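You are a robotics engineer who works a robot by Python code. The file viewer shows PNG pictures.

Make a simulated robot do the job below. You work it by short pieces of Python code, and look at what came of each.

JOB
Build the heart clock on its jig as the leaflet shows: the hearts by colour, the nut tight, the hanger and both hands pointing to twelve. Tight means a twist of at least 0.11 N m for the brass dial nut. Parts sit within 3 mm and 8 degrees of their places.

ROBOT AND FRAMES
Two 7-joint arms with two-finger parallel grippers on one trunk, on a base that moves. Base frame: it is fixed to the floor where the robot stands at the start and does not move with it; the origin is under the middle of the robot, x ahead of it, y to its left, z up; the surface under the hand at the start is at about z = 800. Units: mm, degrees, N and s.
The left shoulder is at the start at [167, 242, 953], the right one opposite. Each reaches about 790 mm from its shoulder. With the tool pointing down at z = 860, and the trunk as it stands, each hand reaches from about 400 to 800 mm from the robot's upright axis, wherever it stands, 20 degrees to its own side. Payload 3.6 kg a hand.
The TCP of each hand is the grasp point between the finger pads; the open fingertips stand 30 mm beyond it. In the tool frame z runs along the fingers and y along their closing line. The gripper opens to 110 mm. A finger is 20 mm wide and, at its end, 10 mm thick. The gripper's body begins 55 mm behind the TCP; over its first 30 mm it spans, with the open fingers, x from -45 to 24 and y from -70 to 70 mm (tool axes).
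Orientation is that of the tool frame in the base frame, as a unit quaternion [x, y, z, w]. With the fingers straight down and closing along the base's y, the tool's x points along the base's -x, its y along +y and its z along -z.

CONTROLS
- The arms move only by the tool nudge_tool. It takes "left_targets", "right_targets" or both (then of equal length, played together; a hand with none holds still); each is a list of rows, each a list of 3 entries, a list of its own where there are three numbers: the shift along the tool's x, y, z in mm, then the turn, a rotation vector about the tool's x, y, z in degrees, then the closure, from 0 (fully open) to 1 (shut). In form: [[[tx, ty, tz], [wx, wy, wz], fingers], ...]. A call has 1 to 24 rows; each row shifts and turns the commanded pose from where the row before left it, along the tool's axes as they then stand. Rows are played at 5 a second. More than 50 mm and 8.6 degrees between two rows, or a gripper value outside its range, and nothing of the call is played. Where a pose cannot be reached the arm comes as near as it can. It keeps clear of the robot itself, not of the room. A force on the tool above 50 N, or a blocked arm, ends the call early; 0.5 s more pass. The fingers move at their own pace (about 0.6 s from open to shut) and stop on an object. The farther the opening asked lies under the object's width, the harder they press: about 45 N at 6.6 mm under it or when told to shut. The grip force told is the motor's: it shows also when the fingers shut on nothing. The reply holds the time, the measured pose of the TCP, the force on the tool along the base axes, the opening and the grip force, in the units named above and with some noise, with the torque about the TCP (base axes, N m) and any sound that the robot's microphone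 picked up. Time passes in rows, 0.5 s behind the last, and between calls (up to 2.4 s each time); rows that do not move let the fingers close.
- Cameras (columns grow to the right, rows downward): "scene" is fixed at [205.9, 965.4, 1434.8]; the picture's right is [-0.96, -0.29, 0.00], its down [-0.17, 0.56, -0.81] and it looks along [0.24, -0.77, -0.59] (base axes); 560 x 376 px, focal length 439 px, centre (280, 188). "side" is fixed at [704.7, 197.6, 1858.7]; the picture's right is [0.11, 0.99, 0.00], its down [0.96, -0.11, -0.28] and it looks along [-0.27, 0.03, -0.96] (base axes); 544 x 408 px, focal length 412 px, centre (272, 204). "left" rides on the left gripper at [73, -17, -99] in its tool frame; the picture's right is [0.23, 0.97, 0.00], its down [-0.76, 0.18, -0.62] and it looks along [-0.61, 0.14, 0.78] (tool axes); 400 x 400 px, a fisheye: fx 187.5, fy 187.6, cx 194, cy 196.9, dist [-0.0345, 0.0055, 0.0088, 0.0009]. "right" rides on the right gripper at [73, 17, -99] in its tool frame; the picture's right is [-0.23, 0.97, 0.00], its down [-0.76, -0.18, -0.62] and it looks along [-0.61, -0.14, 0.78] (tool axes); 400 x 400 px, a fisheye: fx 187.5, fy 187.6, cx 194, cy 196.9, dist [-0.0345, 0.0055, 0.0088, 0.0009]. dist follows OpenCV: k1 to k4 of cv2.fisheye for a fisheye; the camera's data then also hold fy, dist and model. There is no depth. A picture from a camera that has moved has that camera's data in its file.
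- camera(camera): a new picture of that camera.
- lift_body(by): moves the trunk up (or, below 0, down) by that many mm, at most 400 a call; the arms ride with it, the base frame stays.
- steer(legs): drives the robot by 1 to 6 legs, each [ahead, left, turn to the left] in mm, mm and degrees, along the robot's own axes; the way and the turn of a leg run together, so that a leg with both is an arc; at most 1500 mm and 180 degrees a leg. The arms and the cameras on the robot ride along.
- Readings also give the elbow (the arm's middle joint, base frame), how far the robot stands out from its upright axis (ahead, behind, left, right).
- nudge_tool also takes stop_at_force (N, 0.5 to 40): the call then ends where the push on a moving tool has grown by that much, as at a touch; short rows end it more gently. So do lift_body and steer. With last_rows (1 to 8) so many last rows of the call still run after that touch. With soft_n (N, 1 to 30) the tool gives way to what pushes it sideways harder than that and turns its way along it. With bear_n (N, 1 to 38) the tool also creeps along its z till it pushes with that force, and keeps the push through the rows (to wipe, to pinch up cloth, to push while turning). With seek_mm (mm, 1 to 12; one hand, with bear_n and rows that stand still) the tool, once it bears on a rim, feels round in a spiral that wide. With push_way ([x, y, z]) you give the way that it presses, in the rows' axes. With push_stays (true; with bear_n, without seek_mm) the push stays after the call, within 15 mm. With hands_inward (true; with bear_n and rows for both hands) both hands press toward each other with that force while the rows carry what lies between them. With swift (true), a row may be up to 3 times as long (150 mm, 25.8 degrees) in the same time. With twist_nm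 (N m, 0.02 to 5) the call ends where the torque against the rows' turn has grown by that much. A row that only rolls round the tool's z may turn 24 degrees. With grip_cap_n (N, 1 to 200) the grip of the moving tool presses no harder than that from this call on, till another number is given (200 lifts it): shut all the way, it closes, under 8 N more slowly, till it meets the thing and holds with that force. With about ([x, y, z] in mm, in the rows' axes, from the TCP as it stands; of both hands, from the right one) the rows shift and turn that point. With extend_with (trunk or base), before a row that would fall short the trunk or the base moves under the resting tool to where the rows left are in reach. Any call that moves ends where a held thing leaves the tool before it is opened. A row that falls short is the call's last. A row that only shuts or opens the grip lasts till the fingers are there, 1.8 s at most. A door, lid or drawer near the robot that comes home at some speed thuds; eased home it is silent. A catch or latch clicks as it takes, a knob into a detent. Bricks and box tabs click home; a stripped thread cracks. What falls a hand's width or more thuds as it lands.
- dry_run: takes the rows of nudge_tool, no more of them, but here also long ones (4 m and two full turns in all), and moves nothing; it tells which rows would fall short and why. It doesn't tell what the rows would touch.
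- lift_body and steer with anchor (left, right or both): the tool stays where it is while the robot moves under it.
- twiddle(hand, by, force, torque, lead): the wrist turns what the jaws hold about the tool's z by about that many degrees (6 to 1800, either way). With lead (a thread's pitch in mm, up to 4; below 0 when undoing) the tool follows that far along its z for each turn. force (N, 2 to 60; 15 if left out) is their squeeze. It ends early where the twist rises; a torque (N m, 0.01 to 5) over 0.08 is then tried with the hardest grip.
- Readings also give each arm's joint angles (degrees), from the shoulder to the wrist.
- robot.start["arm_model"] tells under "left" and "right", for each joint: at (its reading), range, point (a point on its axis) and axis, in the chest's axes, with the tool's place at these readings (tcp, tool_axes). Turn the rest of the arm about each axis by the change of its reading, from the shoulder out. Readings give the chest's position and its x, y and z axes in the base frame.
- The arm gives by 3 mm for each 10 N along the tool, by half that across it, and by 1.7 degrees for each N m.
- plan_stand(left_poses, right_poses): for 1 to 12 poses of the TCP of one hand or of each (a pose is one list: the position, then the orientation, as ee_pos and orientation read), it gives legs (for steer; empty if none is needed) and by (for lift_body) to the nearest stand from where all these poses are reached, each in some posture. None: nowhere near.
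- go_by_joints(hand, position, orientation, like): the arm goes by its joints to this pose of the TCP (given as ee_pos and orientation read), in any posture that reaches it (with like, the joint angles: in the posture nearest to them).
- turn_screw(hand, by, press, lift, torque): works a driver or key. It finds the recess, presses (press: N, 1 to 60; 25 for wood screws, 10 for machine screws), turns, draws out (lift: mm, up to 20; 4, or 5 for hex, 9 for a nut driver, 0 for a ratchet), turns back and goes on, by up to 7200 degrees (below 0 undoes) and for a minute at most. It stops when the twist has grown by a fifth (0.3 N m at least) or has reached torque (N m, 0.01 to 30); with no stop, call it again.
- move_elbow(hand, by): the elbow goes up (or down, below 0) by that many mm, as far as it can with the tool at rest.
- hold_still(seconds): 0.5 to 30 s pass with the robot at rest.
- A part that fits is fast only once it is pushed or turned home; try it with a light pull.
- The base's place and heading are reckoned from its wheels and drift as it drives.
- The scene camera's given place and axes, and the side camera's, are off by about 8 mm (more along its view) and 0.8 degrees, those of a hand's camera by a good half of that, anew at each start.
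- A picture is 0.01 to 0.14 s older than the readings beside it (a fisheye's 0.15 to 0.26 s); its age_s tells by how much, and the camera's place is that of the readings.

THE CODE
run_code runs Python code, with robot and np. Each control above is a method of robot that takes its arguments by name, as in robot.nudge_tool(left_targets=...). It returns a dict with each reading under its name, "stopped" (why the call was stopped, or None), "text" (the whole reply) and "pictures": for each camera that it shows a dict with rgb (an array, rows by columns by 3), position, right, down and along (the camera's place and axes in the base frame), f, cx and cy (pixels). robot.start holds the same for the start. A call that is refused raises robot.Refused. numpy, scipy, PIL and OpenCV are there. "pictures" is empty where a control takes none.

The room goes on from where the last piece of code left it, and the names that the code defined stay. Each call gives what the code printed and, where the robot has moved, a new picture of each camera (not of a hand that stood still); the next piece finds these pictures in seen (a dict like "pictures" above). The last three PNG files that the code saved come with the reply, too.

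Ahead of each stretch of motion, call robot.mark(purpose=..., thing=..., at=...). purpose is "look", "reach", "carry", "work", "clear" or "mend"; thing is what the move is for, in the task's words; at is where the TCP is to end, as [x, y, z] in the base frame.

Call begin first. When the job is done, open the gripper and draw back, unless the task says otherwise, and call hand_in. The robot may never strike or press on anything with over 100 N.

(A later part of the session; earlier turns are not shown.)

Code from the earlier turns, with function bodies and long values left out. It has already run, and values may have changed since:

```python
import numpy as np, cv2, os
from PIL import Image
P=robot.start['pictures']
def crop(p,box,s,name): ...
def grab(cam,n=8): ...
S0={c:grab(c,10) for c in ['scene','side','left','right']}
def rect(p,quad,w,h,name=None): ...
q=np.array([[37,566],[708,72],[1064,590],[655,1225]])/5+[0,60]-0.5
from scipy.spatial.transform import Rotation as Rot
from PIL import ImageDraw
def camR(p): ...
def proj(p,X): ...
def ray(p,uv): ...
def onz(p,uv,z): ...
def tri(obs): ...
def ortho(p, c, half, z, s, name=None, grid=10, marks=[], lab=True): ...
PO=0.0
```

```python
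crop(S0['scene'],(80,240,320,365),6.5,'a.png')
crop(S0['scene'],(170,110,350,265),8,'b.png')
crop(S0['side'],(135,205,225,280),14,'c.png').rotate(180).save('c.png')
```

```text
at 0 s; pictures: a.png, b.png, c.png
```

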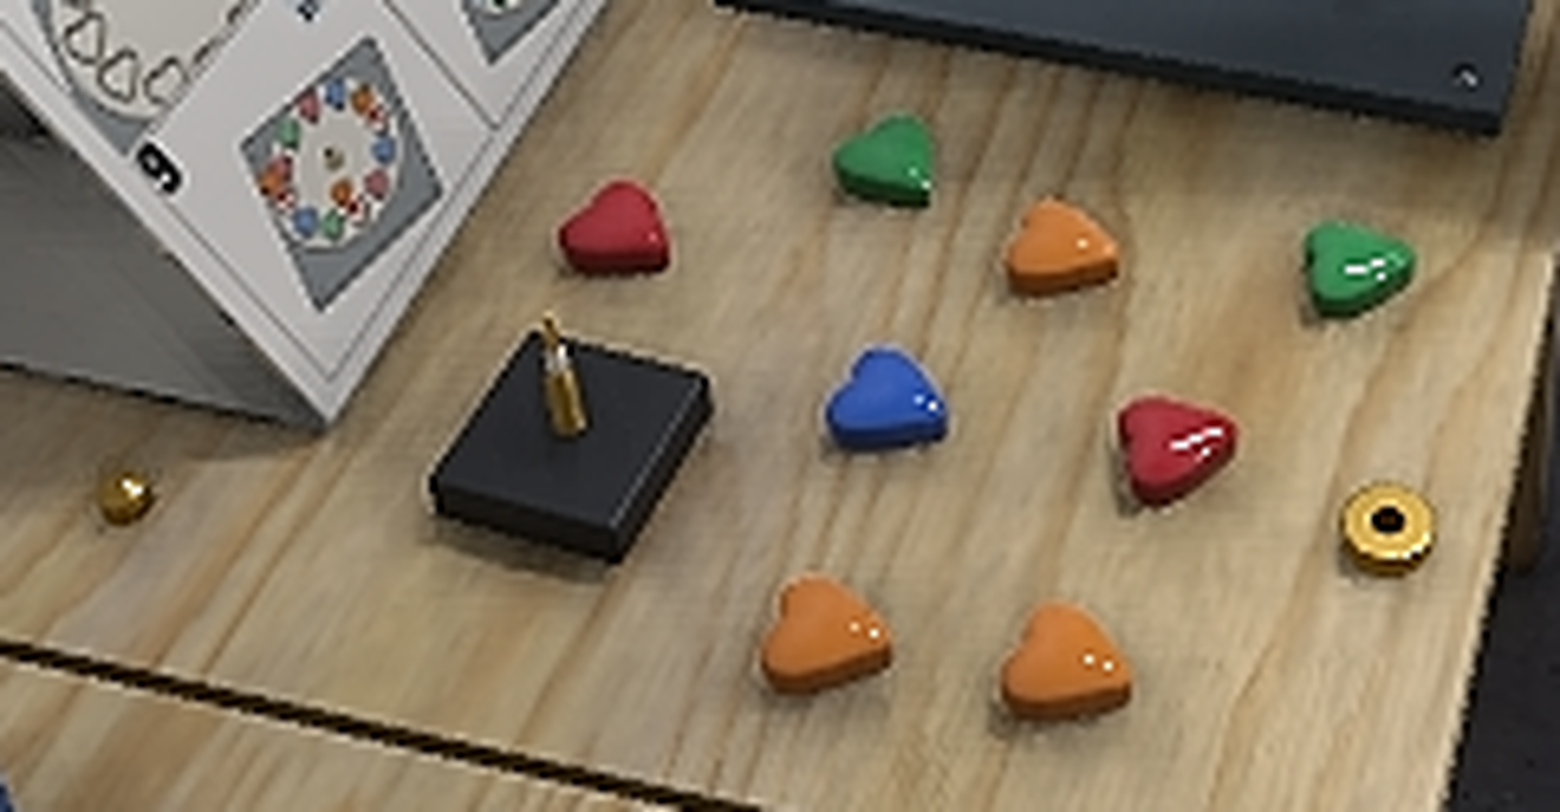

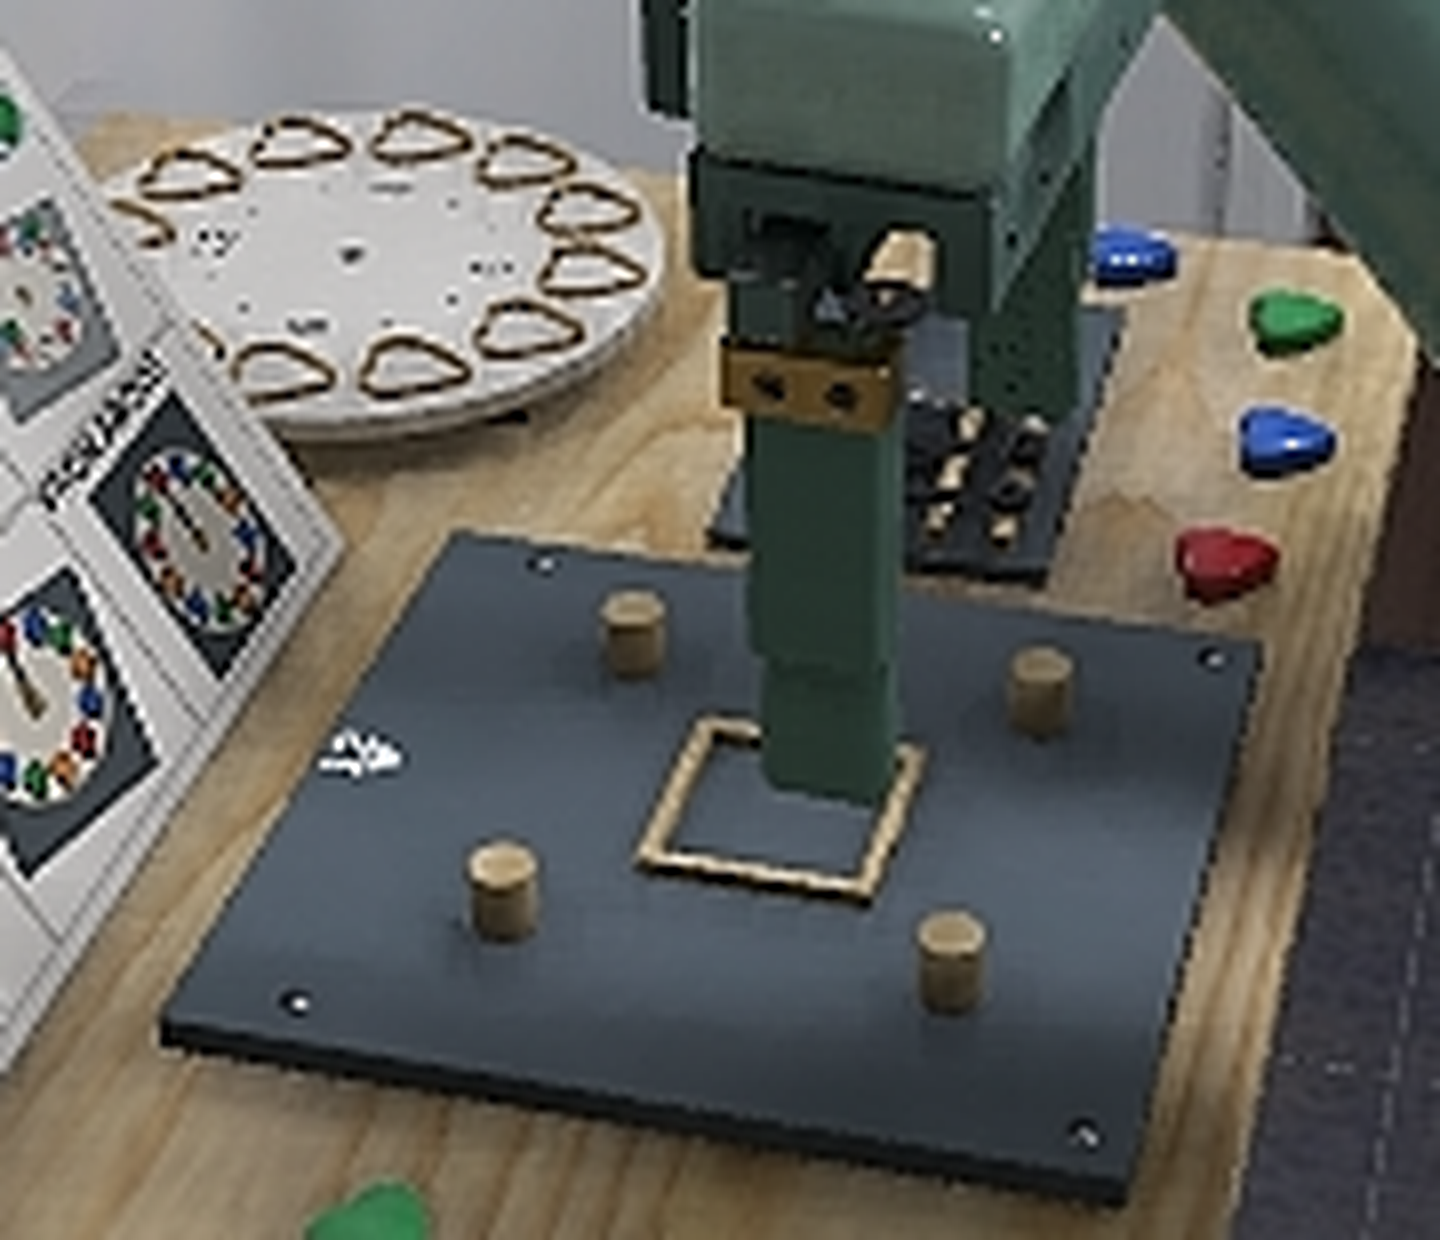

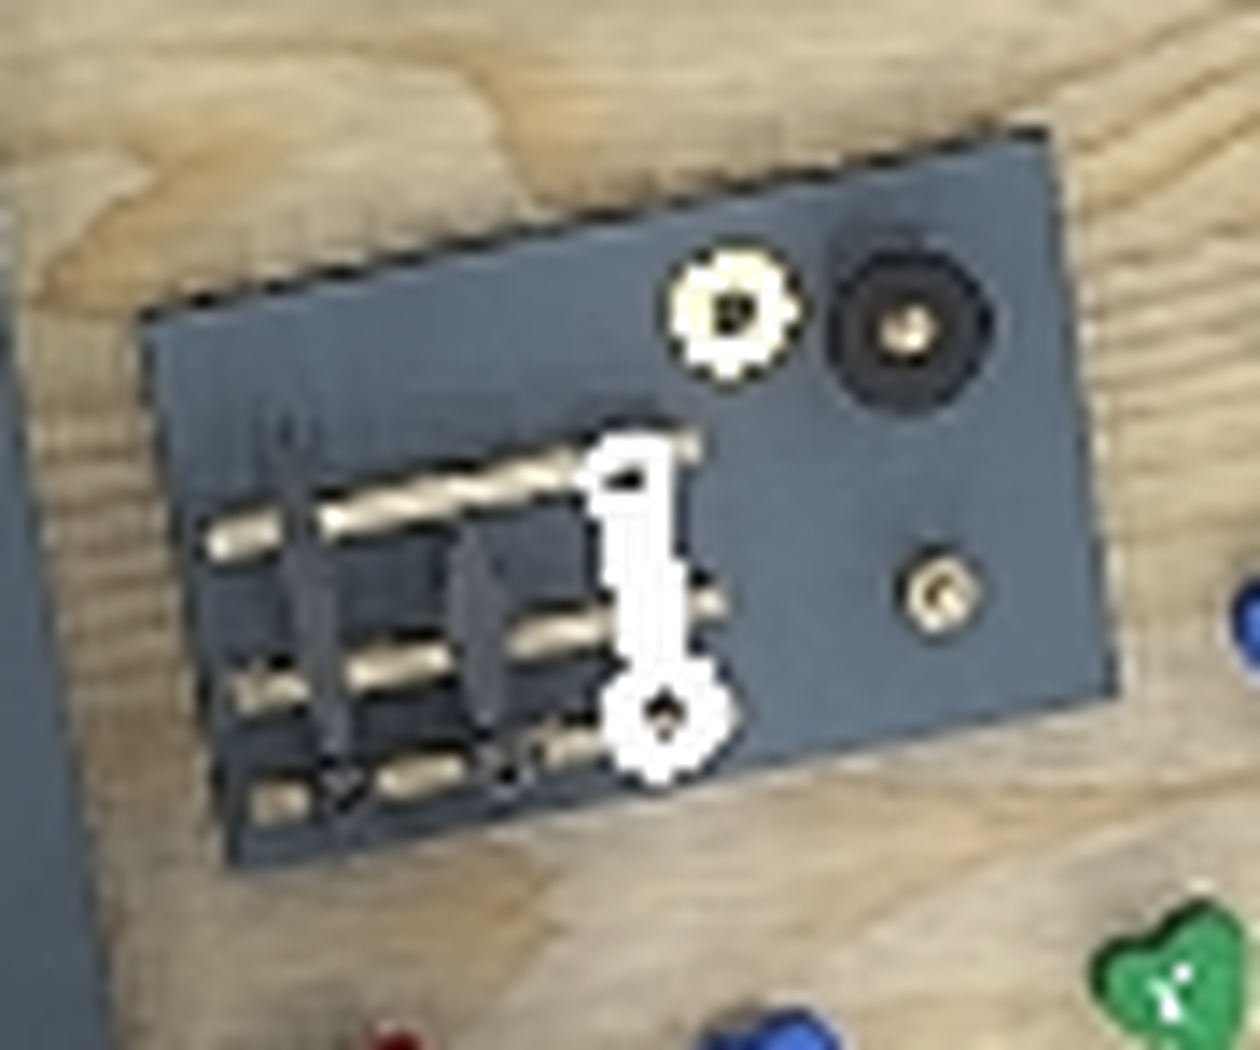

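```python
for c in ['right','left']:
    for i in range(3):
        r=robot.camera(camera=c); p=r['pictures'][c]; print(c,p['position'],p['right'],p['along'],p['age_s'])
print(r.keys()); print(r['text'])
print([m for m in dir(robot) if not m.startswith('_')])
R0=Rot.from_quat([0,1,0,0])
def ori(yaw=0,pitch=0,roll=0):
    # yaw about base z; pitch>0: fingers lean toward the yawed +x (hand leans back toward robot)
    return Rot.from_euler('z',yaw,degrees=True)*Rot.from_euler('y',-pitch,degrees=True)*Rot.from_euler('x',roll,degrees=True)*R0
ST={h:(np.array(robot.start[h+'_ee_pos']),Rot.from_quat(robot.start[h+'_orientation'])) for h in ['left','right']}
def relrow(p0,r0,p1,r1,f=0):
    return [list(map(float,r0.inv().apply(np.array(p1,float)-p0))),list(map(float,(r0.inv()*r1).as_rotvec(degrees=True))),float(f)]
def dry(h,poses,start=None):
    p,r=start or ST[h]; rows=[]
    for P_,R_ in poses:
        rows.append(relrow(p,r,P_,R_)); p,r=np.array(P_,float),R_
    return robot.dry_run(**{h+'_targets':rows})
r=dry('left',[((535,535,900),ori(0)),((535,535,835),ori(0)),((535,535,900),ori(0)),((460,215,900),ori(3)),((460,215,845),ori(3))]); print(r.keys()); print(r['text'])
r=dry('right',[((470,-5,920),ori(3)),((470,-5,845),ori(3)),((470,-5,900),ori(3)),((490,215,900),ori(3)),((490,215,855),ori(3))]); print(r['text'])
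```

```text
right [ 337.9   45.3 1225.8] [ 2.257e-01  9.742e-01 -1.000e-04] [ 0.6063 -0.1405 -0.7827] 0.182
right [ 337.9   45.3 1225.8] [ 2.257e-01  9.742e-01 -1.000e-04] [ 0.6063 -0.1405 -0.7827] 0.182
right [ 337.9   45.3 1225.8] [ 2.257e-01  9.742e-01 -1.000e-04] [ 0.6063 -0.1405 -0.7827] 0.182
left [ 263.1  463.7 1216.2] [-0.2279  0.9737  0.0011] [ 0.6077  0.1431 -0.7812] 0.179
left [ 263.1  463.7 1216.2] [-0.2279  0.9737  0.0011] [ 0.6077  0.1431 -0.7812] 0.179
left [ 263.1  463.7 1216.2] [-0.2279  0.9737  0.0011] [ 0.6077  0.1431 -0.7812] 0.179
dict_keys(['stopped', 'text', 'taken', 'pictures'])
taken
['Refused', 'start']
dict_keys(['stopped', 'text', 'left hand would fall short', 'pictures'])
left hand would fall short: row 4, 5 (row 4: joint 2, 6 at its end (1 is at the shoulder); short by 181.0 mm and 1.0 degrees; another posture of the arm reaches the last pose; with extend_with the robot looks for a place from which the rows are in reach)
right hand would fall short: row 4, 5 (row 4: joint 2 at its end (1 is at the shoulder); short by 25.0 mm and 0.0 degrees; no clear posture reaches the last pose from here; it does with the base 71.0 mm ahead and 71.0 to the left; it does with the tool turned by [15.0, 1.0, 0.0] degrees about the base axes; with extend_with the robot looks for a place from which the rows are in reach)
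at 0 s; pictures: scene, side
```

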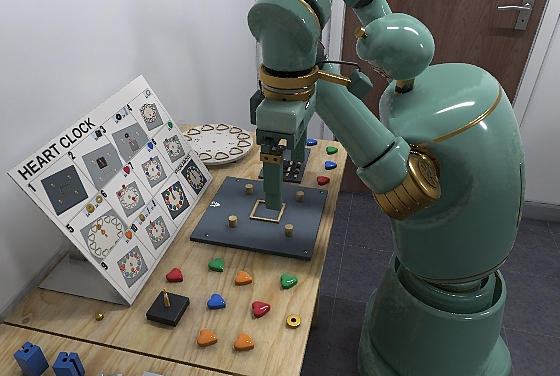

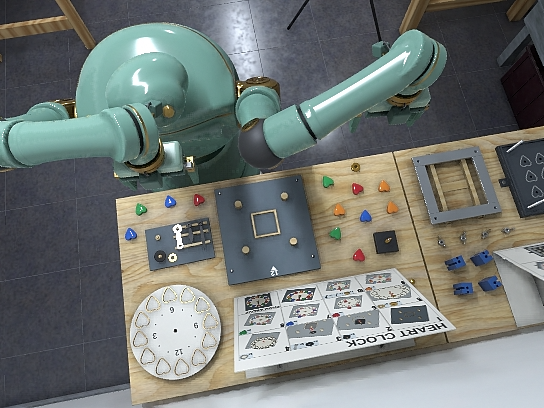

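```python
AM=robot.start['arm_model']
CH={'p':np.array(robot.start['chest position']),'R':np.array(robot.start['chest axes']).T}
def rodr(a,t):
    K=np.array([[0,-a[2],a[1]],[a[2],0,-a[0]],[-a[1],a[0],0]]);return np.eye(3)+np.sin(t)*K+(1-np.cos(t))*K@K
def fk(h,q,ch=None,full=False):
    ch=ch or CH; m=AM[h]; R=ch['R'].copy(); t=ch['p'].copy(); pts=[];axs=[]
    for i in range(7):
        a=np.array(m['axis'][i]);a/=np.linalg.norm(a);p=np.array(m['point'][i])
        pts.append(R@p+t);axs.append(R@a)
        Ri=rodr(a,np.radians(q[i]-m['at'][i])); t=t+R@(p-Ri@p); R=R@Ri
    P_=R@np.array(m['tcp'])+t; Rt=R@np.array(m['tool_axes']).T
    return (P_,Rt,np.array(pts),np.array(axs)) if full else (P_,Rt)
for h in ['left','right']:
    P_,Rt,pts,axs=fk(h,AM[h]['at'],full=True); print(P_,pts.round(0)); 
    P_,Rt,pts,axs=fk(h,np.zeros(7),{'p':np.zeros(3),'R':np.eye(3)},full=True); print('zero',P_.round(0),Rt.round(2),pts.round(0),axs.round(2))
def ik(h,P_,R_,q0,ch=None,it=60,mg=0,cen=0.0):
    lo,hi=np.array(AM[h]['range']).T; lo=lo+mg;hi=hi-mg; q=np.clip(np.array(q0,float),lo,hi); Rm=R_.as_matrix()
    for k in range(it):
        p,R,pts,axs=fk(h,q,ch,True)
        e=np.r_[(P_-p)/200,Rot.from_matrix(Rm@R.T).as_rotvec()]
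        if np.linalg.norm(e)<1e-3 and (cen==0 or k>it//2): break
        J=np.vstack([np.cross(axs,p-pts).T/200,axs.T]); w=np.ones(7)
        for rep in range(3):
            Jw=J*w; Ji=Jw.T@np.linalg.inv(Jw@Jw.T+1e-3*np.eye(6)); dq=Ji@e
            if cen and k<it-15:
                u=(q-(lo+hi)/2)/((hi-lo)/2); dq=dq+w*((np.eye(7)-Ji@Jw)@(-cen*u**7/((hi-lo)/300)))
            bad=((q<=lo+1e-6)&(dq<0))|((q>=hi-1e-6)&(dq>0))
            if not (bad&(w>0)).any(): break
            w[bad]=0
        dq=np.degrees(dq); dq*=min(1,15/np.abs(dq).max()); q=np.clip(q+dq,lo,hi)
    return q,np.linalg.norm(e)*200
def pose(p,r): return list(map(float,p))+list(map(float,r.as_quat()))
L=[pose((535,535,835),ori(0)),pose((460,215,845),ori(3)),pose((320,490,835),ori(0)),pose((375,215,870),ori(3)),pose((545,215,870),ori(3)),pose((460,130,870),ori(3)),pose((650,570,835),ori(0,20))]
Rr=[pose((470,-5,845),ori(3)),pose((490,215,855),ori(3)),pose((620,-45,855),ori(3)),pose((375,-105,835),ori(0)),pose((365,50,835),ori(0)),pose((385,215,870),ori(3)),pose((505,290,870),ori(3))]
print(robot.plan_stand(left_poses=L,right_poses=Rr)['text'])
print(robot.plan_stand(left_poses=L)['text'])
print(robot.plan_stand(right_poses=Rr)['text'])
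```

```text
[ 334.04087  480.91153 1118.30655] [[ 167.  174.  954.]
 [ 167.  242.  954.]
 [ 235.  230. 1017.]
 [ 387.  229. 1176.]
 [ 384.  307. 1232.]
 [ 334.  481. 1308.]
 [ 334.  481. 1253.]]
zero [  20.  242. -790.] [[-1. -0.  0.]
 [-0.  1.  0.]
 [-0.  0. -1.]] [[  19.  174.    0.]
 [  19.  242.    0.]
 [  19.  242.  -93.]
 [  49.  242. -312.]
 [  19.  242. -404.]
 [  20.  242. -600.]
 [  20.  242. -655.]] [[ 0.   -1.   -0.  ]
 [ 1.    0.    0.  ]
 [-0.   -0.    1.  ]
 [ 0.   -1.   -0.  ]
 [-0.    0.    1.  ]
 [-0.   -0.87  0.5 ]
 [-0.   -0.    1.  ]]
[ 409.87679   29.10893 1127.21657] [[ 166. -173.  954.]
 [ 166. -241.  954.]
 [ 221. -247. 1030.]
 [ 348. -232. 1209.]
 [ 379. -155. 1259.]
 [ 410.   29. 1317.]
 [ 410.   29. 1262.]]
zero [  20. -242. -790.] [[-1. -0.  0.]
 [-0.  1.  0.]
 [-0.  0. -1.]] [[  19. -174.    0.]
 [  19. -242.   -0.]
 [  19. -242.  -94.]
 [  48. -242. -312.]
 [  19. -242. -404.]
 [  20. -242. -600.]
 [  20. -242. -655.]] [[ 0.   -1.   -0.  ]
 [-1.   -0.   -0.  ]
 [ 0.    0.   -1.  ]
 [ 0.   -1.    0.  ]
 [ 0.    0.   -1.  ]
 [ 0.   -0.87 -0.5 ]
 [ 0.    0.   -1.  ]]
legs: [[150.0, 150.0, 0.0]]
by: 300.0
legs: [[0.0, 75.0, 0.0]]
by: 0.0
legs: [[-75.0, 150.0, 0.0], [0.0, 0.0, 15.0]]
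by: 0.0
at 0 s; pictures: scene, side
```

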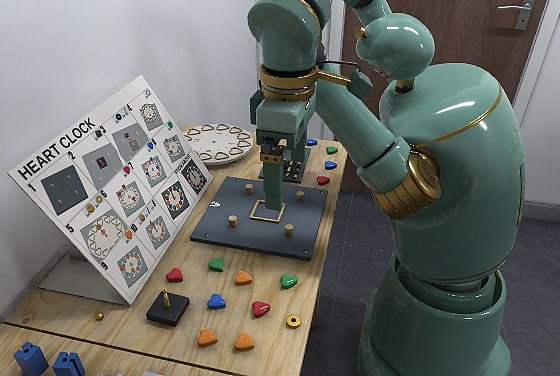

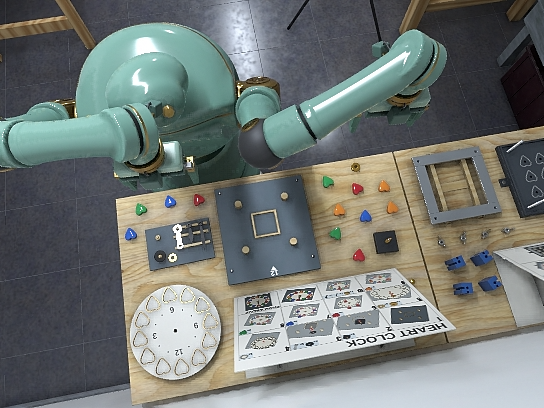

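```python
def swivel_solutions(h,P_,R_,ch,n=24):
    # analytic-ish sampling by random starts
    lo,hi=np.array(AM[h]['range']).T; out=[]
    rng=np.random.default_rng(0)
    for i in range(n):
        q,e=ik(h,np.array(P_,float),R_,rng.uniform(lo,hi)*0.8,ch,it=40)
        if e<1: out.append(q)
    return out
def chest(dx,dy,cx=149,cz=961.7,bow=24.4,yaw=0):
    Rz=Rot.from_euler('z',yaw,degrees=True).as_matrix()
    return {'p':np.array([dx,dy,0])+Rz@np.array([cx,0,cz]),'R':Rz@Rot.from_euler('y',bow,degrees=True).as_matrix()}
TL={'mov':((535,535,835),ori(0)),'jig':((460,215,845),ori(3)),'nut':((320,490,835),ori(0)),'6':((375,215,870),ori(3)),'12':((545,215,870),ori(3)),'3':((460,130,870),ori(3)),'2':((505,140,870),ori(3)),'4':((420,135,870),ori(3))}
TR={'hang':((470,-5,845),ori(3)),'jig':((490,215,855),ori(3)),'dial':((620,-45,855),ori(3)),'gr':((375,-105,835),ori(0)),'red':((365,50,835),ori(0)),'6':((375,215,870),ori(3)),'5':((385,168,870),ori(3)),'12':((545,215,870),ori(3))}
import time;t=time.time()
for name,ch in [('now y200',chest(0,200)),('now y200 x-60',chest(-60,200)),('hi',chest(100,200,20,1260,5)),('mid',chest(0,200,100,1120,15))]:
    print(name)
    for h,T in [('left',TL),('right',TR)]:
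        lo,hi=np.array(AM[h]['range']).T; s=''
        for k,(P_,R_) in T.items():
            sol=swivel_solutions(h,P_,R_,ch,10)
            if sol:
                mg=[np.minimum(q-lo,hi-q)[:6].min() for q in sol]; s+=' %s:%d(%d)'%(k,max(mg),len(sol))
            else: s+=' %s:NO'%k
        print('  ',h,s)
print(time.time()-t)
```

```text
now y200
   left  mov:29(3) jig:30(1) nut:NO 6:18(1) 12:37(1) 3:24(3) 2:25(3) 4:24(1)
   right  hang:16(2) jig:34(1) dial:33(1) gr:NO red:NO 6:23(1) 5:17(1) 12:32(2)
now y200 x-60
   left  mov:4(4) jig:38(1) nut:NO 6:27(1) 12:33(3) 3:23(3) 2:22(3) 4:25(3)
   right  hang:29(1) jig:32(1) dial:1(4) gr:9(3) red:8(2) 6:32(1) 5:27(1) 12:27(3)
hi
   left  mov:33(4) jig:19(3) nut:9(3) 6:11(3) 12:30(4) 3:21(3) 2:21(3) 4:23(3)
   right  hang:13(3) jig:25(3) dial:43(5) gr:10(3) red:1(3) 6:14(3) 5:11(3) 12:27(4)
mid
   left  mov:35(4) jig:34(1) nut:NO 6:22(1) 12:34(1) 3:23(2) 2:23(2) 4:24(1)
   right  hang:25(2) jig:32(1) dial:39(4) gr:7(2) red:7(2) 6:27(1) 5:22(1) 12:29(1)
29.803001403808594
at 0 s; pictures: none, as the robot has not moved
```

```python
def Rx(t): return Rot.from_rotvec(np.outer(np.atleast_1d(t),[1,0,0]))
def Ry(t): return Rot.from_rotvec(np.outer(np.atleast_1d(t),[0,1,0]))
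def Rz(t): return Rot.from_rotvec(np.outer(np.atleast_1d(t),[0,0,1]))
LO,HI=np.array(AM['left']['range']).T
def wrap(a): return (a+180)%360-180
def aik(h,P_,R_,ch,n=120):
    sg=1 if h=='left' else -1
    Rc=ch['R']; Pt=Rc.T@(np.array(P_,float)-ch['p']); Rt=Rc.T@R_.as_matrix()
    S=np.array([19.3,241.7*sg,0]); W=Pt-190*Rt[:,2]; d=W-S; D=np.linalg.norm(d)
    u=np.array([30.,0,-312]); v=np.array([-30.,0,-288]); lu,lv=np.linalg.norm(u),np.linalg.norm(v)
    c=(D*D-lu*lu-lv*lv)/(2*lu*lv)
    if abs(c)>1: return np.zeros((0,7)),np.zeros((0,3))
    q4=np.arccos(c)+np.arctan(30/312)+np.arctan(30/288)
    R4=Ry(-q4)[0]; w=u+R4.apply(v); a=w/np.linalg.norm(w); b=d/D
    ax=np.cross(a,b); Ra=Rot.from_rotvec(ax/np.linalg.norm(ax)*np.arccos(np.clip(a@b,-1,1)))
    Rs=Rot.from_rotvec(np.outer(np.linspace(0,2*np.pi,n,endpoint=False),b))*Ra
    e=Rs.as_euler('YXZ'); q123=np.stack([-e[:,0],sg*e[:,1],sg*e[:,2]],1)
    Rw=((Rs*R4).inv()*Rot.from_matrix(Rt@np.diag([-1.,1,-1]))).as_matrix()
    n6=np.array([0,-np.sqrt(.75),.5*sg]); c6=(Rw[:,2,2]-.25)/.75; ok=np.abs(c6)<=1; out=[];el=[]
    E=(S+Rs.apply(u))@Rc.T+ch['p']
    for s6 in (1,-1):
        q6=s6*np.arccos(np.clip(c6,-1,1)); M=Rot.from_rotvec(np.outer(q6,n6)).as_matrix()
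        a5=np.arctan2(Rw[:,1,2],Rw[:,0,2])-np.arctan2(M[:,1,2],M[:,0,2])
        a7=np.arctan2(M[:,2,1],M[:,2,0])-np.arctan2(Rw[:,2,1],Rw[:,2,0])
        Q=wrap(np.degrees(np.c_[q123,np.full(n,q4),sg*a5,q6,sg*a7])); out.append(Q[ok]); el.append(E[ok])
    return np.vstack(out),np.vstack(el)
def marg(Q,k=7): return np.minimum(Q-LO,HI-Q)[:,:k].min(1)
for h in ['left','right']:
    Q,E=aik(h,*ST[h],CH,720); i=np.abs(Q-AM[h]['at']).sum(1).argmin(); print(Q[i].round(1),AM[h]['at'],E[i].round())
def table(ch,TL,TR):
    for h,T in [('left',TL),('right',TR)]:
        s=''
        for k,(P_,R_) in T.items():
            Q,E=aik(h,P_,R_,ch); Q=Q[Q[:,5]>0] if len(Q) else Q
            if len(Q): m=marg(Q,6); s+=' %s:%d'%(k,m.max())
            else: s+=' %s:NO'%k
        print('  ',h,s)
for name,ch in [('now y200',chest(0,200)),('now y200 x-60',chest(-60,200)),('now y200 x-100',chest(-100,200))]+[('sh x%d z%d bow%d'%(x,z,b),chest(0,200,x,z,b)) for z,b in [(1100,15),(1260,5),(1260,20),(1350,0)] for x in (0,60,120)]:
    print(name); table(ch,TL,TR)
```

```text
[156.9  -7.5  62.5  92.6 -18.3 148.   13.5] [157.15, -7.22, 62.59, 92.08, -18.66, 148.27, 13.49] [ 388.  228. 1175.]
[ 168.5    4.2  -87.4   75.2  -88.6  136.1 -150.5] [168.78, 3.65, -87.41, 74.06, -89.05, 136.97, -151.4] [ 349. -234. 1208.]
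now y200
   left  mov:32 jig:30 nut:-13 6:17 12:37 3:24 2:25 4:24
   right  hang:15 jig:34 dial:41 gr:-2 red:-2 6:22 5:16 12:32
now y200 x-60
   left  mov:40 jig:39 nut:-2 6:27 12:33 3:23 2:22 4:25
   right  hang:29 jig:32 dial:42 gr:8 red:8 6:32 5:26 12:28
now y200 x-100
   left  mov:42 jig:37 nut:5 6:34 12:28 3:21 2:19 4:24
   right  hang:38 jig:29 dial:43 gr:17 red:16 6:34 5:34 12:23
sh x0 z1100 bow15
   left  mov:47 jig:34 nut:14 6:39 12:22 3:18 2:14 4:22
   right  hang:44 jig:25 dial:NO gr:27 red:26 6:33 5:41 12:15
sh x60 z1100 bow15
   left  mov:44 jig:37 nut:2 6:29 12:31 3:22 2:21 4:25
   right  hang:34 jig:31 dial:46 gr:14 red:14 6:33 5:28 12:26
sh x120 z1100 bow15
   left  mov:38 jig:35 nut:-8 6:18 12:36 3:24 2:25 4:25
   right  hang:20 jig:33 dial:44 gr:2 red:2 6:23 5:17 12:31
sh x0 z1260 bow5
   left  mov:45 jig:28 nut:28 6:34 12:NO 3:12 2:NO 4:18
   right  hang:40 jig:18 dial:NO gr:34 red:31 6:30 5:36 12:NO
sh x60 z1260 bow5
   left  mov:44 jig:32 nut:20 6:32 12:26 3:19 2:17 4:22
   right  hang:36 jig:26 dial:40 gr:27 red:25 6:30 5:32 12:20
sh x120 z1260 bow5
   left  mov:40 jig:31 nut:11 6:27 12:32 3:22 2:22 4:23
   right  hang:29 jig:29 dial:44 gr:20 red:20 6:27 5:27 12:27
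sh x0 z1260 bow20
   left  mov:45 jig:28 nut:28 6:34 12:NO 3:12 2:NO 4:19
   right  hang:41 jig:18 dial:NO gr:35 red:32 6:30 5:36 12:NO
sh x60 z1260 bow20
   left  mov:46 jig:33 nut:20 6:32 12:26 3:19 2:17 4:22
   right  hang:35 jig:26 dial:40 gr:28 red:24 6:30 5:32 12:20
sh x120 z1260 bow20
   left  mov:40 jig:32 nut:11 6:28 12:32 3:22 2:22 4:23
   right  hang:29 jig:29 dial:44 gr:19 red:19 6:28 5:27 12:27
sh x0 z1350 bow0
   left  mov:NO jig:18 nut:27 6:30 12:NO 3:NO 2:NO 4:11
   right  hang:42 jig:NO dial:NO gr:36 red:31 6:26 5:32 12:NO
sh x60 z1350 bow0
   left  mov:49 jig:27 nut:20 6:28 12:15 3:13 2:5 4:18
   right  hang:36 jig:19 dial:NO gr:28 red:22 6:26 5:28 12:NO
sh x120 z1350 bow0
   left  mov:42 jig:29 nut:18 6:23 12:27 3:18 2:17 4:20
   right  hang:29 jig:25 dial:46 gr:20 red:23 6:24 5:23 12:21
at 0 s; pictures: none, as the robot has not moved
```

```python
def fam(h,P_,R_,ch,lab=''):
    Q,E=aik(h,P_,R_,ch,180); sg=1 if h=='left' else -1
    if not len(Q): print(lab,'none'); return
    S=ch['p']+ch['R']@np.array([19.3,241.7*sg,0]); W=np.array(P_)-190*R_.as_matrix()[:,2]
    side=sg*np.cross(W-S,E-S)[:,2]>0
    s=lab
    for so,nm in [(True,'out'),(False,'in')]:
        for s6 in (1,-1):
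            k=(side==so)&(np.sign(Q[:,5])==s6)
            if k.any():
                m=marg(Q[k],6); i=m.argmax()
                if m[i]>0: s+='\n     %s %+d m%d %s el%s'%(nm,s6,m[i],Q[k][i].round().astype(int),E[k][i].round().astype(int))
    print(s)
ch=chest(90,200,0,1260,0)
for k in ['mov','jig','nut','3']: fam('left',*TL[k],ch,'L '+k)
for k in ['hang','jig','dial','gr']: fam('right',*TR[k],ch,'R '+k)
crop(S0['scene'],(280,150,560,376),4.5,'a.png')
crop(S0['side'],(40,0,330,210),4.5,'b.png')
```

```text
L mov
     out +1 m43 [  69   49 -102   81 -120   71 -163] el[ 318  658 1172]
     out -1 m62 [  36   43  -48   81   85 -101   57] el[ 269  638 1074]
     in +1 m26 [ 23   4  13  81 131 131 119] el[256 468 984]
     in -1 m26 [  23    4   13   81   46 -131   34] el[256 468 984]
L jig
     out +1 m33 [  73   10 -111   88 -129   78 -115] el[ 405  470 1160]
     out -1 m36 [ 57  13 -90  88  88 -98 110] el[ 371  484 1092]
     in +1 m11 [ 16 -11 -31  88 127 137 163] el[220 366 977]
     in -1 m11 [  16  -11  -31   88   51 -137   87] el[220 366 977]
L nut
     out +1 m16 [-18   3   8 128 130 142 120] el[ 40 463 955]
     out -1 m16 [ -18    3    8  128   61 -142   51] el[ 40 463 955]
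     in +1 m16 [-17  -5  13 128 123 143 109] el[ 48 419 953]
     in -1 m16 [ -17   -5   13  128   55 -143   41] el[ 48 419 953]
L 3
     out +1 m21 [  65   -2  -96   76 -142   95 -124] el[ 390  403 1125]
     out -1 m21 [  60   -1  -90   76   92 -101  113] el[ 379  404 1105]
     in +1 m2 [ 23 -20 -36  76 128 135 173] el[ 244  316 1007]
     in -1 m2 [  23  -20  -36   76   49 -135   94] el[ 244  316 1007]
R hang
     out +1 m33 [  75   41 -113  101 -130   72 -134] el[ 353 -224 1184]
     out -1 m42 [  68   42 -103  101   89  -79   85] el[ 338 -231 1159]
     in +1 m19 [ 10  -4  -3 101 119 145 122] el[191 -20 958]
     in -1 m19 [  10   -4   -3  101   54 -145   57] el[191 -20 958]
R jig
     out +1 m28 [  69    6 -102   77 -134   86 -132] el[ 399  -43 1140]
     out -1 m29 [ 60   6 -90  77  91 -97  99] el[ 381  -47 1105]
     in +1 m7 [ 24 -16 -30  77 131 133 162] el[252  56 999]
     in -1 m7 [  24  -16  -30   77   48 -133   80] el[252  56 999]
R dial
     out +1 m46 [  71   28  -99   58 -117   78 -173] el[ 382 -161 1163]
     out -1 m51 [ 67  28 -90  58 102 -83  53] el[ 376 -162 1148]
     in +1 m22 [ 39  -1   2  58 137 120 135] el[ 331  -40 1038]
     in -1 m22 [  39   -1    2   58   39 -120   37] el[ 331  -40 1038]
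R gr
     out +1 m23 [  73   63 -120  118 -140   66 -131] el[ 263 -308 1199]
     out -1 m25 [  73   63 -120  118   76  -66   85] el[ 263 -308 1199]
     in +1 m18 [ -6  -5  16 118 119 145 105] el[108 -25 947]
     in -1 m18 [  -6   -5   16  118   55 -145   41] el[108 -25 947]
at 0 s; pictures: a.png, b.png
```

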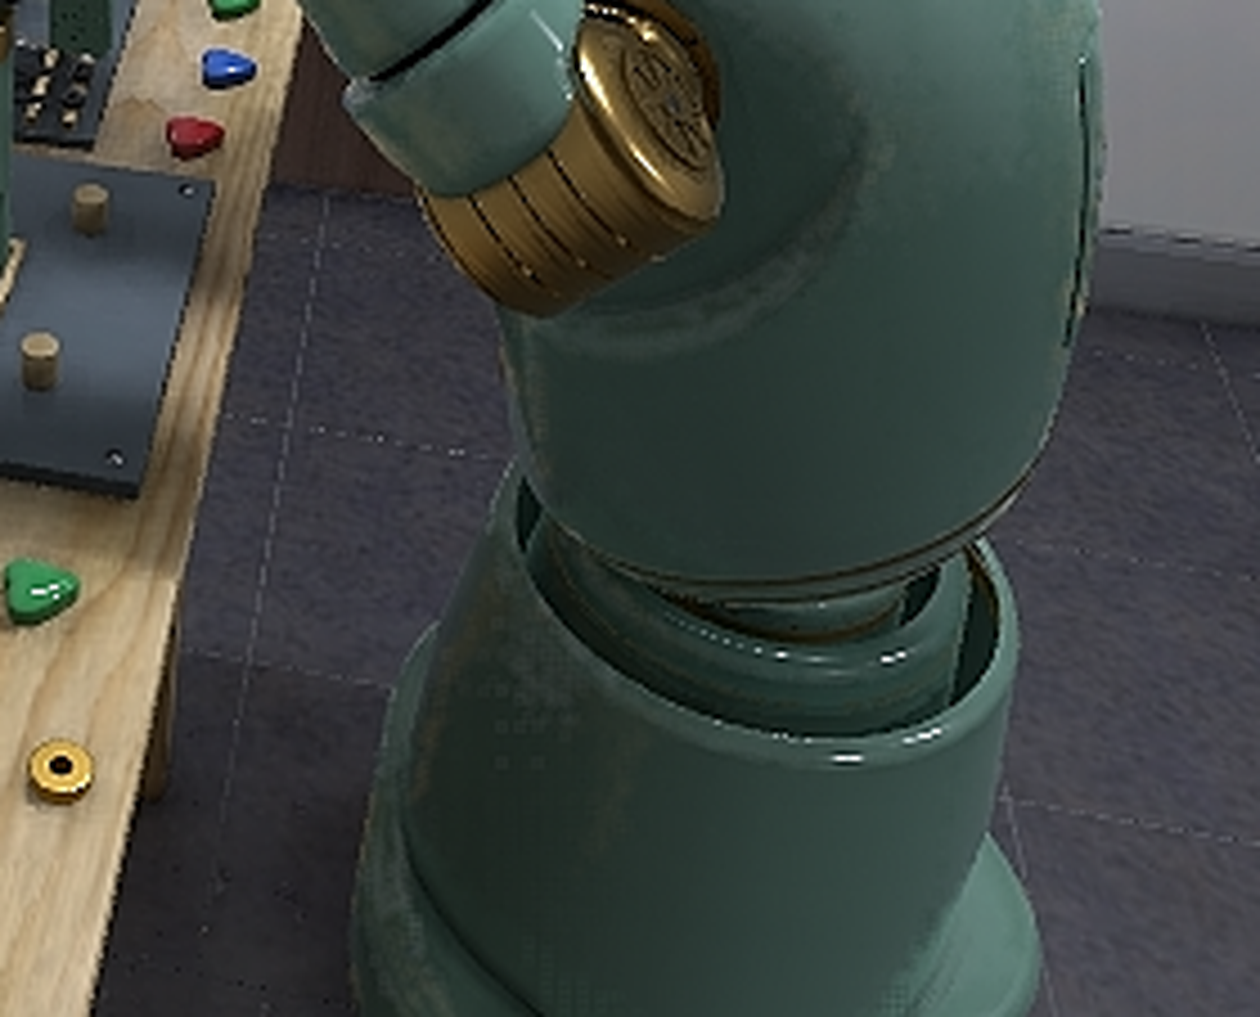

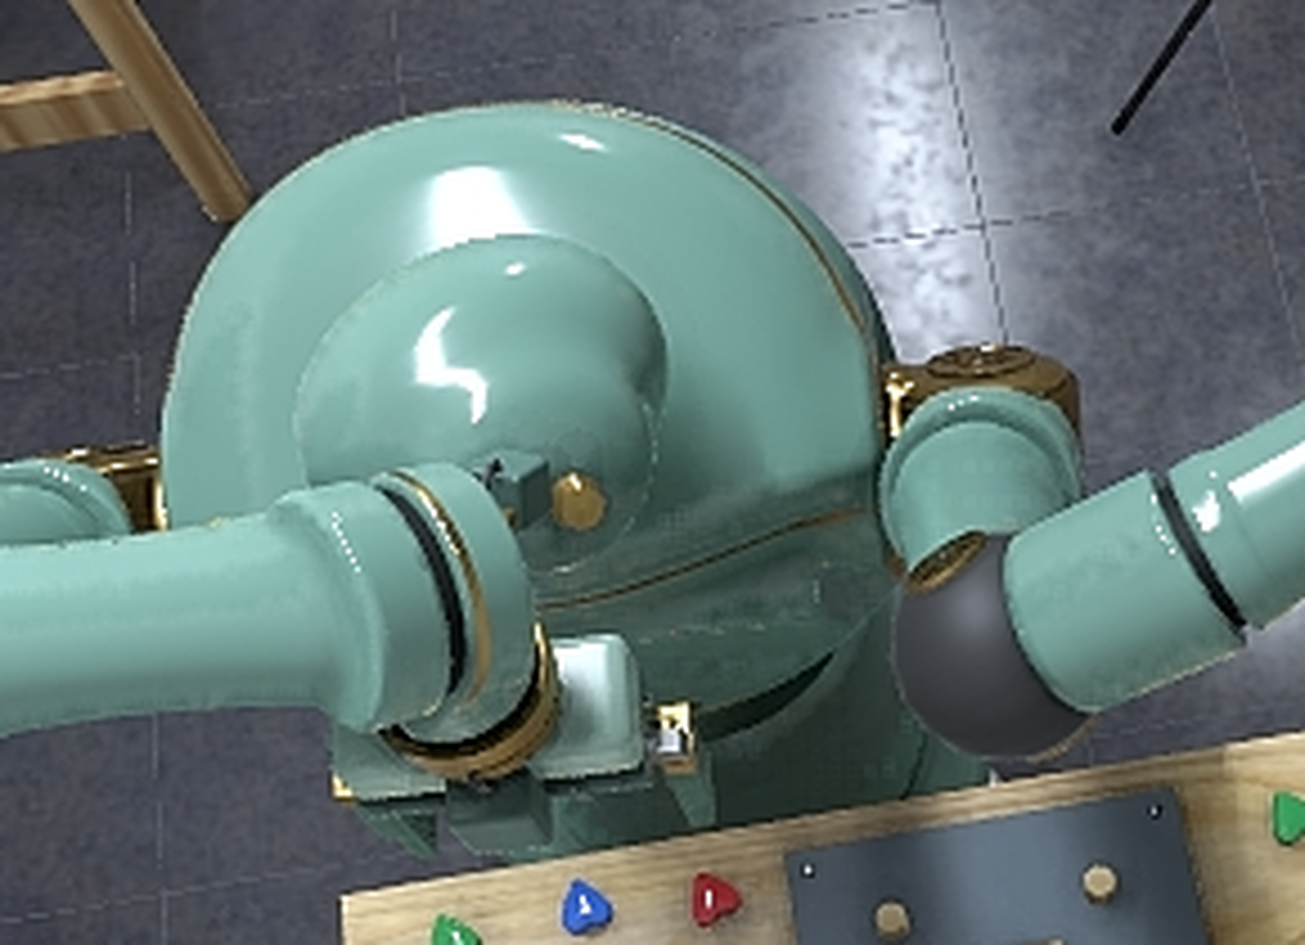

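```python
print('leg foot',onz(S0['scene'],[314,327],0), 'base front',onz(S0['scene'],[358,360],100),onz(S0['side'],[260,175],100))
def best(h,P_,R_,ch,s6=-1,k=7,ret=False):
    Q,E=aik(h,P_,R_,ch,180); sg=1 if h=='left' else -1
    if not len(Q): return None if ret else -99
    S=ch['p']+ch['R']@np.array([19.3,241.7*sg,0]); W=np.array(P_)-190*R_.as_matrix()[:,2]
    kk=(Q[:,2]<0)&(np.sign(Q[:,5])==s6)
    if not kk.any(): return None if ret else -99
    m=marg(Q[kk],k); 
    return (Q[kk][m.argmax()],E[kk][m.argmax()],m.max()) if ret else int(m.max())
TL['cap']=((650,570,835),ori(0,20)); TL['hov']=((440,480,930),ori(0)); TL['jighi']=((460,215,950),ori(0)); TL['grn']=((355,405,835),ori(0))
TR['hov']=((400,-20,930),ori(0)); TR['dialhi']=((620,-45,930),ori(7)); TR['d6']=((373,210,930),ori(3))
for x,z in [(50,1120),(50,1180),(50,1240),(70,1180),(70,1240),(70,1280)]:
    ch=chest(x,200,0,z,0); print(x,z)
    for h,T in [('left',TL),('right',TR)]: print('   ',h,{k:best(h,*v,ch) for k,v in T.items()})
ch=chest(60,200,0,1220,0)
for yaw in (-135,-90,-45,0,45,90,135):
    print(yaw,[ (best(h,(460,215,860),ori(yaw),ch,k=6,ret=True)[0].round()) for h in ('left','right')])
for z in (1100,1220):
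  for h in ST: fam(h,*ST[h],chest(0,0,0,z,0),h+' anchored')
```

```text
leg foot [387.42795241 -85.59515252   0.        ] base front [202.92899643  72.81876196 100.        ] [ 62.49320403 215.17034359 100.        ]
50 1120
    left {'mov': 54, 'jig': 37, 'nut': 6, '6': 31, '12': 30, '3': 22, '2': 20, '4': 24, 'cap': 61, 'hov': 28, 'jighi': 35, 'grn': 12}
    right {'hang': 38, 'jig': 30, 'dial': 50, 'gr': 17, 'red': 17, '6': 34, '5': 31, '12': 24, 'hov': 19, 'dialhi': 44, 'd6': 34}
50 1180
    left {'mov': 63, 'jig': 36, 'nut': 11, '6': 35, '12': 28, '3': 21, '2': 19, '4': 24, 'cap': 54, 'hov': 29, 'jighi': 37, 'grn': 18}
    right {'hang': 42, 'jig': 29, 'dial': 47, 'gr': 23, 'red': 22, '6': 34, '5': 34, '12': 23, 'hov': 20, 'dialhi': 50, 'd6': 35}
50 1240
    left {'mov': 67, 'jig': 34, 'nut': 19, '6': 39, '12': 26, '3': 19, '2': 16, '4': 23, 'cap': 42, 'hov': 33, 'jighi': 37, 'grn': 25}
    right {'hang': 49, 'jig': 26, 'dial': 38, 'gr': 30, 'red': 29, '6': 33, '5': 40, '12': 20, 'hov': 23, 'dialhi': 48, 'd6': 35}
70 1180
    left {'mov': 58, 'jig': 37, 'nut': 8, '6': 31, '12': 31, '3': 22, '2': 21, '4': 24, 'cap': 63, 'hov': 25, 'jighi': 38, 'grn': 14}
    right {'hang': 37, 'jig': 30, 'dial': 52, 'gr': 19, 'red': 18, '6': 34, '5': 31, '12': 25, 'hov': 15, 'dialhi': 51, 'd6': 31}
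70 1240
    left {'mov': 65, 'jig': 35, 'nut': 16, '6': 37, '12': 29, '3': 21, '2': 19, '4': 24, 'cap': 53, 'hov': 28, 'jighi': 38, 'grn': 21}
    right {'hang': 44, 'jig': 28, 'dial': 48, 'gr': 26, 'red': 26, '6': 34, '5': 36, '12': 23, 'hov': 19, 'dialhi': 53, 'd6': 35}
70 1280
    left {'mov': 67, 'jig': 34, 'nut': 22, '6': 39, '12': 26, '3': 19, '2': 16, '4': 23, 'cap': 43, 'hov': 32, 'jighi': 37, 'grn': 28}
    right {'hang': 50, 'jig': 26, 'dial': 40, 'gr': 32, 'red': 32, '6': 33, '5': 41, '12': 20, 'hov': 23, 'dialhi': 51, 'd6': 35}
-135 [array([  66.,   13.,  -90.,   88.,   98., -101.,  -28.]), array([  66.,    8.,  -90.,   83.,   98., -101., -118.])]
-90 [array([  66.,   13.,  -90.,   88.,   98., -101.,   17.]), array([  66.,    8.,  -90.,   83.,   98., -101., -163.])]
-45 [array([  66.,   13.,  -90.,   88.,   98., -101.,   62.]), array([  66.,    8.,  -90.,   83.,   98., -101.,  152.])]
0 [array([  66.,   13.,  -90.,   88.,   98., -101.,  107.]), array([  66.,    8.,  -90.,   83.,   98., -101.,  107.])]
45 [array([  66.,   13.,  -90.,   88.,   98., -101.,  152.]), array([  66.,    8.,  -90.,   83.,   98., -101.,   62.])]
90 [array([  66.,   13.,  -90.,   88.,   98., -101., -163.]), array([  66.,    8.,  -90.,   83.,   98., -101.,   17.])]
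135 [array([  66.,   13.,  -90.,   88.,   98., -101., -118.]), array([  66.,    8.,  -90.,   83.,   98., -101.,  -28.])]
left anchored
     out +1 m13 [ 154   76 -127   96 -136  151  137] el[  80  538 1183]
     out -1 m2 [ 167   11  145   96 -159  -79  -14] el[ 111  316 1390]
     in +1 m18 [152  -4 124  96   2  86  95] el[ 182  242 1368]
     in -1 m18 [ 152   -4  124   96 -128  -86  -35] el[ 182  242 1368]
right anchored
     out +1 m26 [ 119    3  -90   72 -107  125 -153] el[ 294 -229 1250]
     out -1 m4 [ 112    3  -79   72  159 -136  125] el[ 308 -226 1221]
left anchored
     out +1 m32 [ 121   87 -106  107 -131  130  154] el[  63  552 1237]
     out -1 m20 [ 121   87 -106  107  143 -130   68] el[  63  552 1237]
     in +1 m19 [140  -3 126 107  23  66  91] el[ 234  248 1448]
     in -1 m19 [ 140   -3  126  107 -121  -66  -53] el[ 234  248 1448]
right anchored
     out +1 m29 [ 104    7  -91   85 -113  113 -139] el[ 323 -247 1296]
     out -1 m24 [  95    6  -79   85  139 -127  125] el[ 331 -243 1253]
at 0 s; pictures: none, as the robot has not moved
```

```python
LOG=[]
def brief(r,hs=('left','right')):
    s='t=%s stopped=%s'%(r.get('time_s'),r.get('stopped'))
    for h in hs:
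        if h+'_ee_pos' in r:
            e=(Rot.from_quat(r[h+'_orientation'])*R0.inv()).as_euler('ZYX',degrees=True)
            s+='\n %s p=%s ypr=%s F=%s T=%s w=%s gf=%s q=%s'%(h,r[h+'_ee_pos'],e.round(1),r.get(h+'_force'),r.get(h+'_ft_torque'),r.get(h+'_grip_width'),r.get(h+'_grip_force'),np.round(r.get(h+'_joint angles',[])).astype(int).tolist())
    print(s)
robot.mark(purpose='reach',thing='stand in front of the jig, for the clock movement',at=[395,680,1387])
r=robot.lift_body(by=270); print(r['text'])
r=robot.steer(legs=[[60,200,0]]); print(r['text']); LAST=r
```

```text
time_s: 3.9
left_ee_pos: [335.4, 480.4, 1385.9]
left_orientation: [-0.001, 1.0, 0.001, -0.001]
left_force: [0.9, 0.1, 0.2]
left_ft_torque: [-0.02, 0.01, 0.02]
left_grip_width: 109.9
left_grip_force: 0.0
left_joint angles: [135.2, -6.7, 71.1, 77.7, -16.3, 158.2, 24.3]
left_elbow: [298.6, 231.2, 1431.9]
right_ee_pos: [386.3, 29.8, 1412.1]
right_orientation: [-0.001, 1.0, -0.002, 0.021]
right_force: [-0.2, 0.3, 0.6]
right_ft_torque: [0.01, 0.01, 0.03]
right_grip_width: 109.8
right_grip_force: 0.0
right_joint angles: [152.5, -3.4, -103.0, 54.7, -90.2, 139.4, -172.6]
right_elbow: [237.5, -194.4, 1483.1]
trunk travel left (down, up): [-345.0, 418.0]
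robot x, y, heading: [-1.5, -2.2, -0.1]
stands out: [430.0, 271.0, 551.0, 298.0]
chest position: [40.5, -0.7, 1231.7]
chest axes: [[0.9938, 0.0, -0.1109], [0.0, 1.0, -0.0001], [0.1109, 0.0001, 0.9938]]
the right hand was carried 25.0 mm aside
time_s: 6.2
left_ee_pos: [391.1, 675.0, 1388.0]
left_orientation: [-0.002, 1.0, 0.001, 0.0]
left_force: [-0.8, -0.3, -0.7]
left_ft_torque: [0.0, 0.03, 0.01]
left_grip_width: 109.9
left_grip_force: 0.0
left_joint angles: [135.1, -6.8, 71.0, 77.8, -16.1, 158.2, 24.2]
left_elbow: [352.5, 430.4, 1432.0]
right_ee_pos: [443.1, 224.3, 1411.9]
right_orientation: [-0.001, 1.0, -0.001, 0.022]
right_force: [-0.4, 0.5, 0.9]
right_ft_torque: [0.0, 0.03, -0.01]
right_grip_width: 109.8
right_grip_force: 0.1
right_joint angles: [152.6, -3.5, -103.1, 54.6, -90.2, 139.4, -172.7]
right_elbow: [299.0, 0.3, 1484.1]
trunk travel left (down, up): [-345.0, 418.0]
robot x, y, heading: [58.2, 196.0, -0.1]
stands out: [430.0, 314.0, 550.0, 300.0]
chest position: [98.5, 193.2, 1230.8]
chest axes: [[0.9939, 0.0025, -0.1105], [-0.0024, 1.0, 0.0004], [0.1105, -0.0002, 0.9939]]
at 6 s; pictures: scene, right, left, side
```

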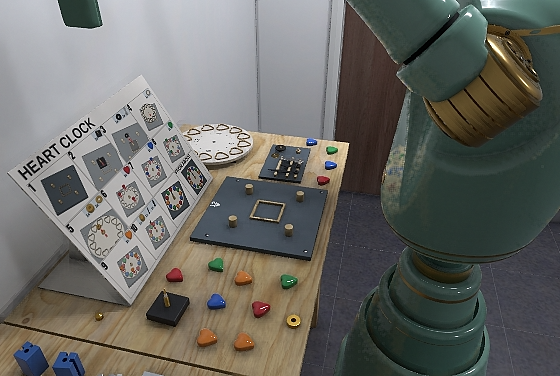

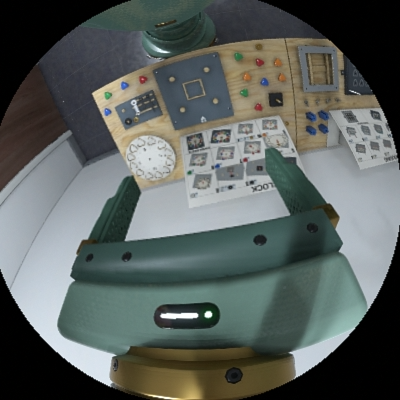

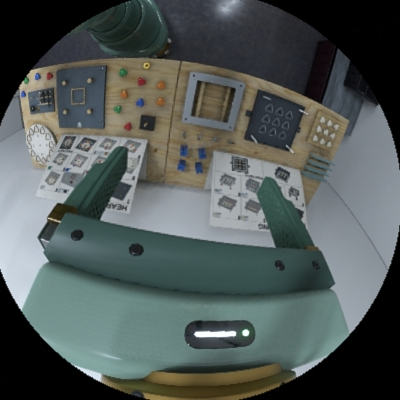

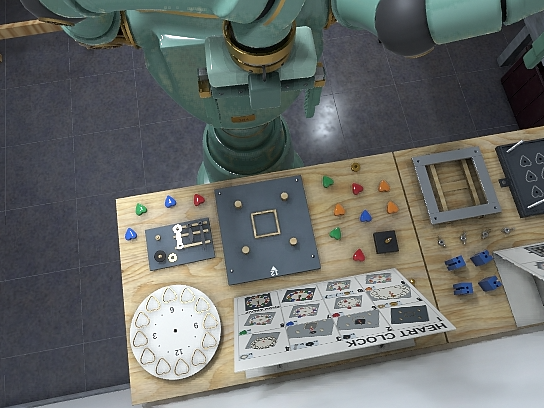

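```python
S1={c:grab(c,10) for c in ['scene','side','left','right']}
CH={'p':np.array(LAST['chest position']),'R':np.array(LAST['chest axes']).T}
for S,r in [(S0,robot.start),(S1,LAST)]:
  for h in ['left','right']:
    Rt=Rot.from_quat(r[h+'_orientation']); p=S[h]
    print(h,Rt.inv().apply(p['position']-r[h+'_ee_pos']).round(2),(Rt.inv()*Rot.from_matrix(camR(p))).as_euler('ZYX',degrees=True).round(2), (fk(h,r[h+'_joint angles'],{'p':np.array(r['chest position']),'R':np.array(r['chest axes']).T})[0]-r[h+'_ee_pos']).round(1))
crop(S1['scene'],(175,115,345,190),9,'a.png')
crop(S1['side'],(122,275,232,390),10,'b.png').rotate(180).save('b.png')
crop(S1['right'],(85,30,305,215),6,'c.png').rotate(180).save('c.png')
```

```text
left [ 71.8  -16.6  -99.08] [ 7.683e+01 -2.000e-02 -3.849e+01] [-1.3  0.4  1. ]
right [  72.67   17.35 -101.  ] [103.16  -0.   -38.49] [-1.   0.7  2.6]
left [ 71.67 -17.02 -98.73] [ 7.687e+01  4.000e-02 -3.847e+01] [ 0.3 -0.8 -0.6]
right [  73.43   14.85 -100.26] [ 1.0317e+02 -4.0000e-02 -3.8490e+01] [-0.  -1.8  1.1]
at 6 s; pictures: a.png, b.png, c.png
```

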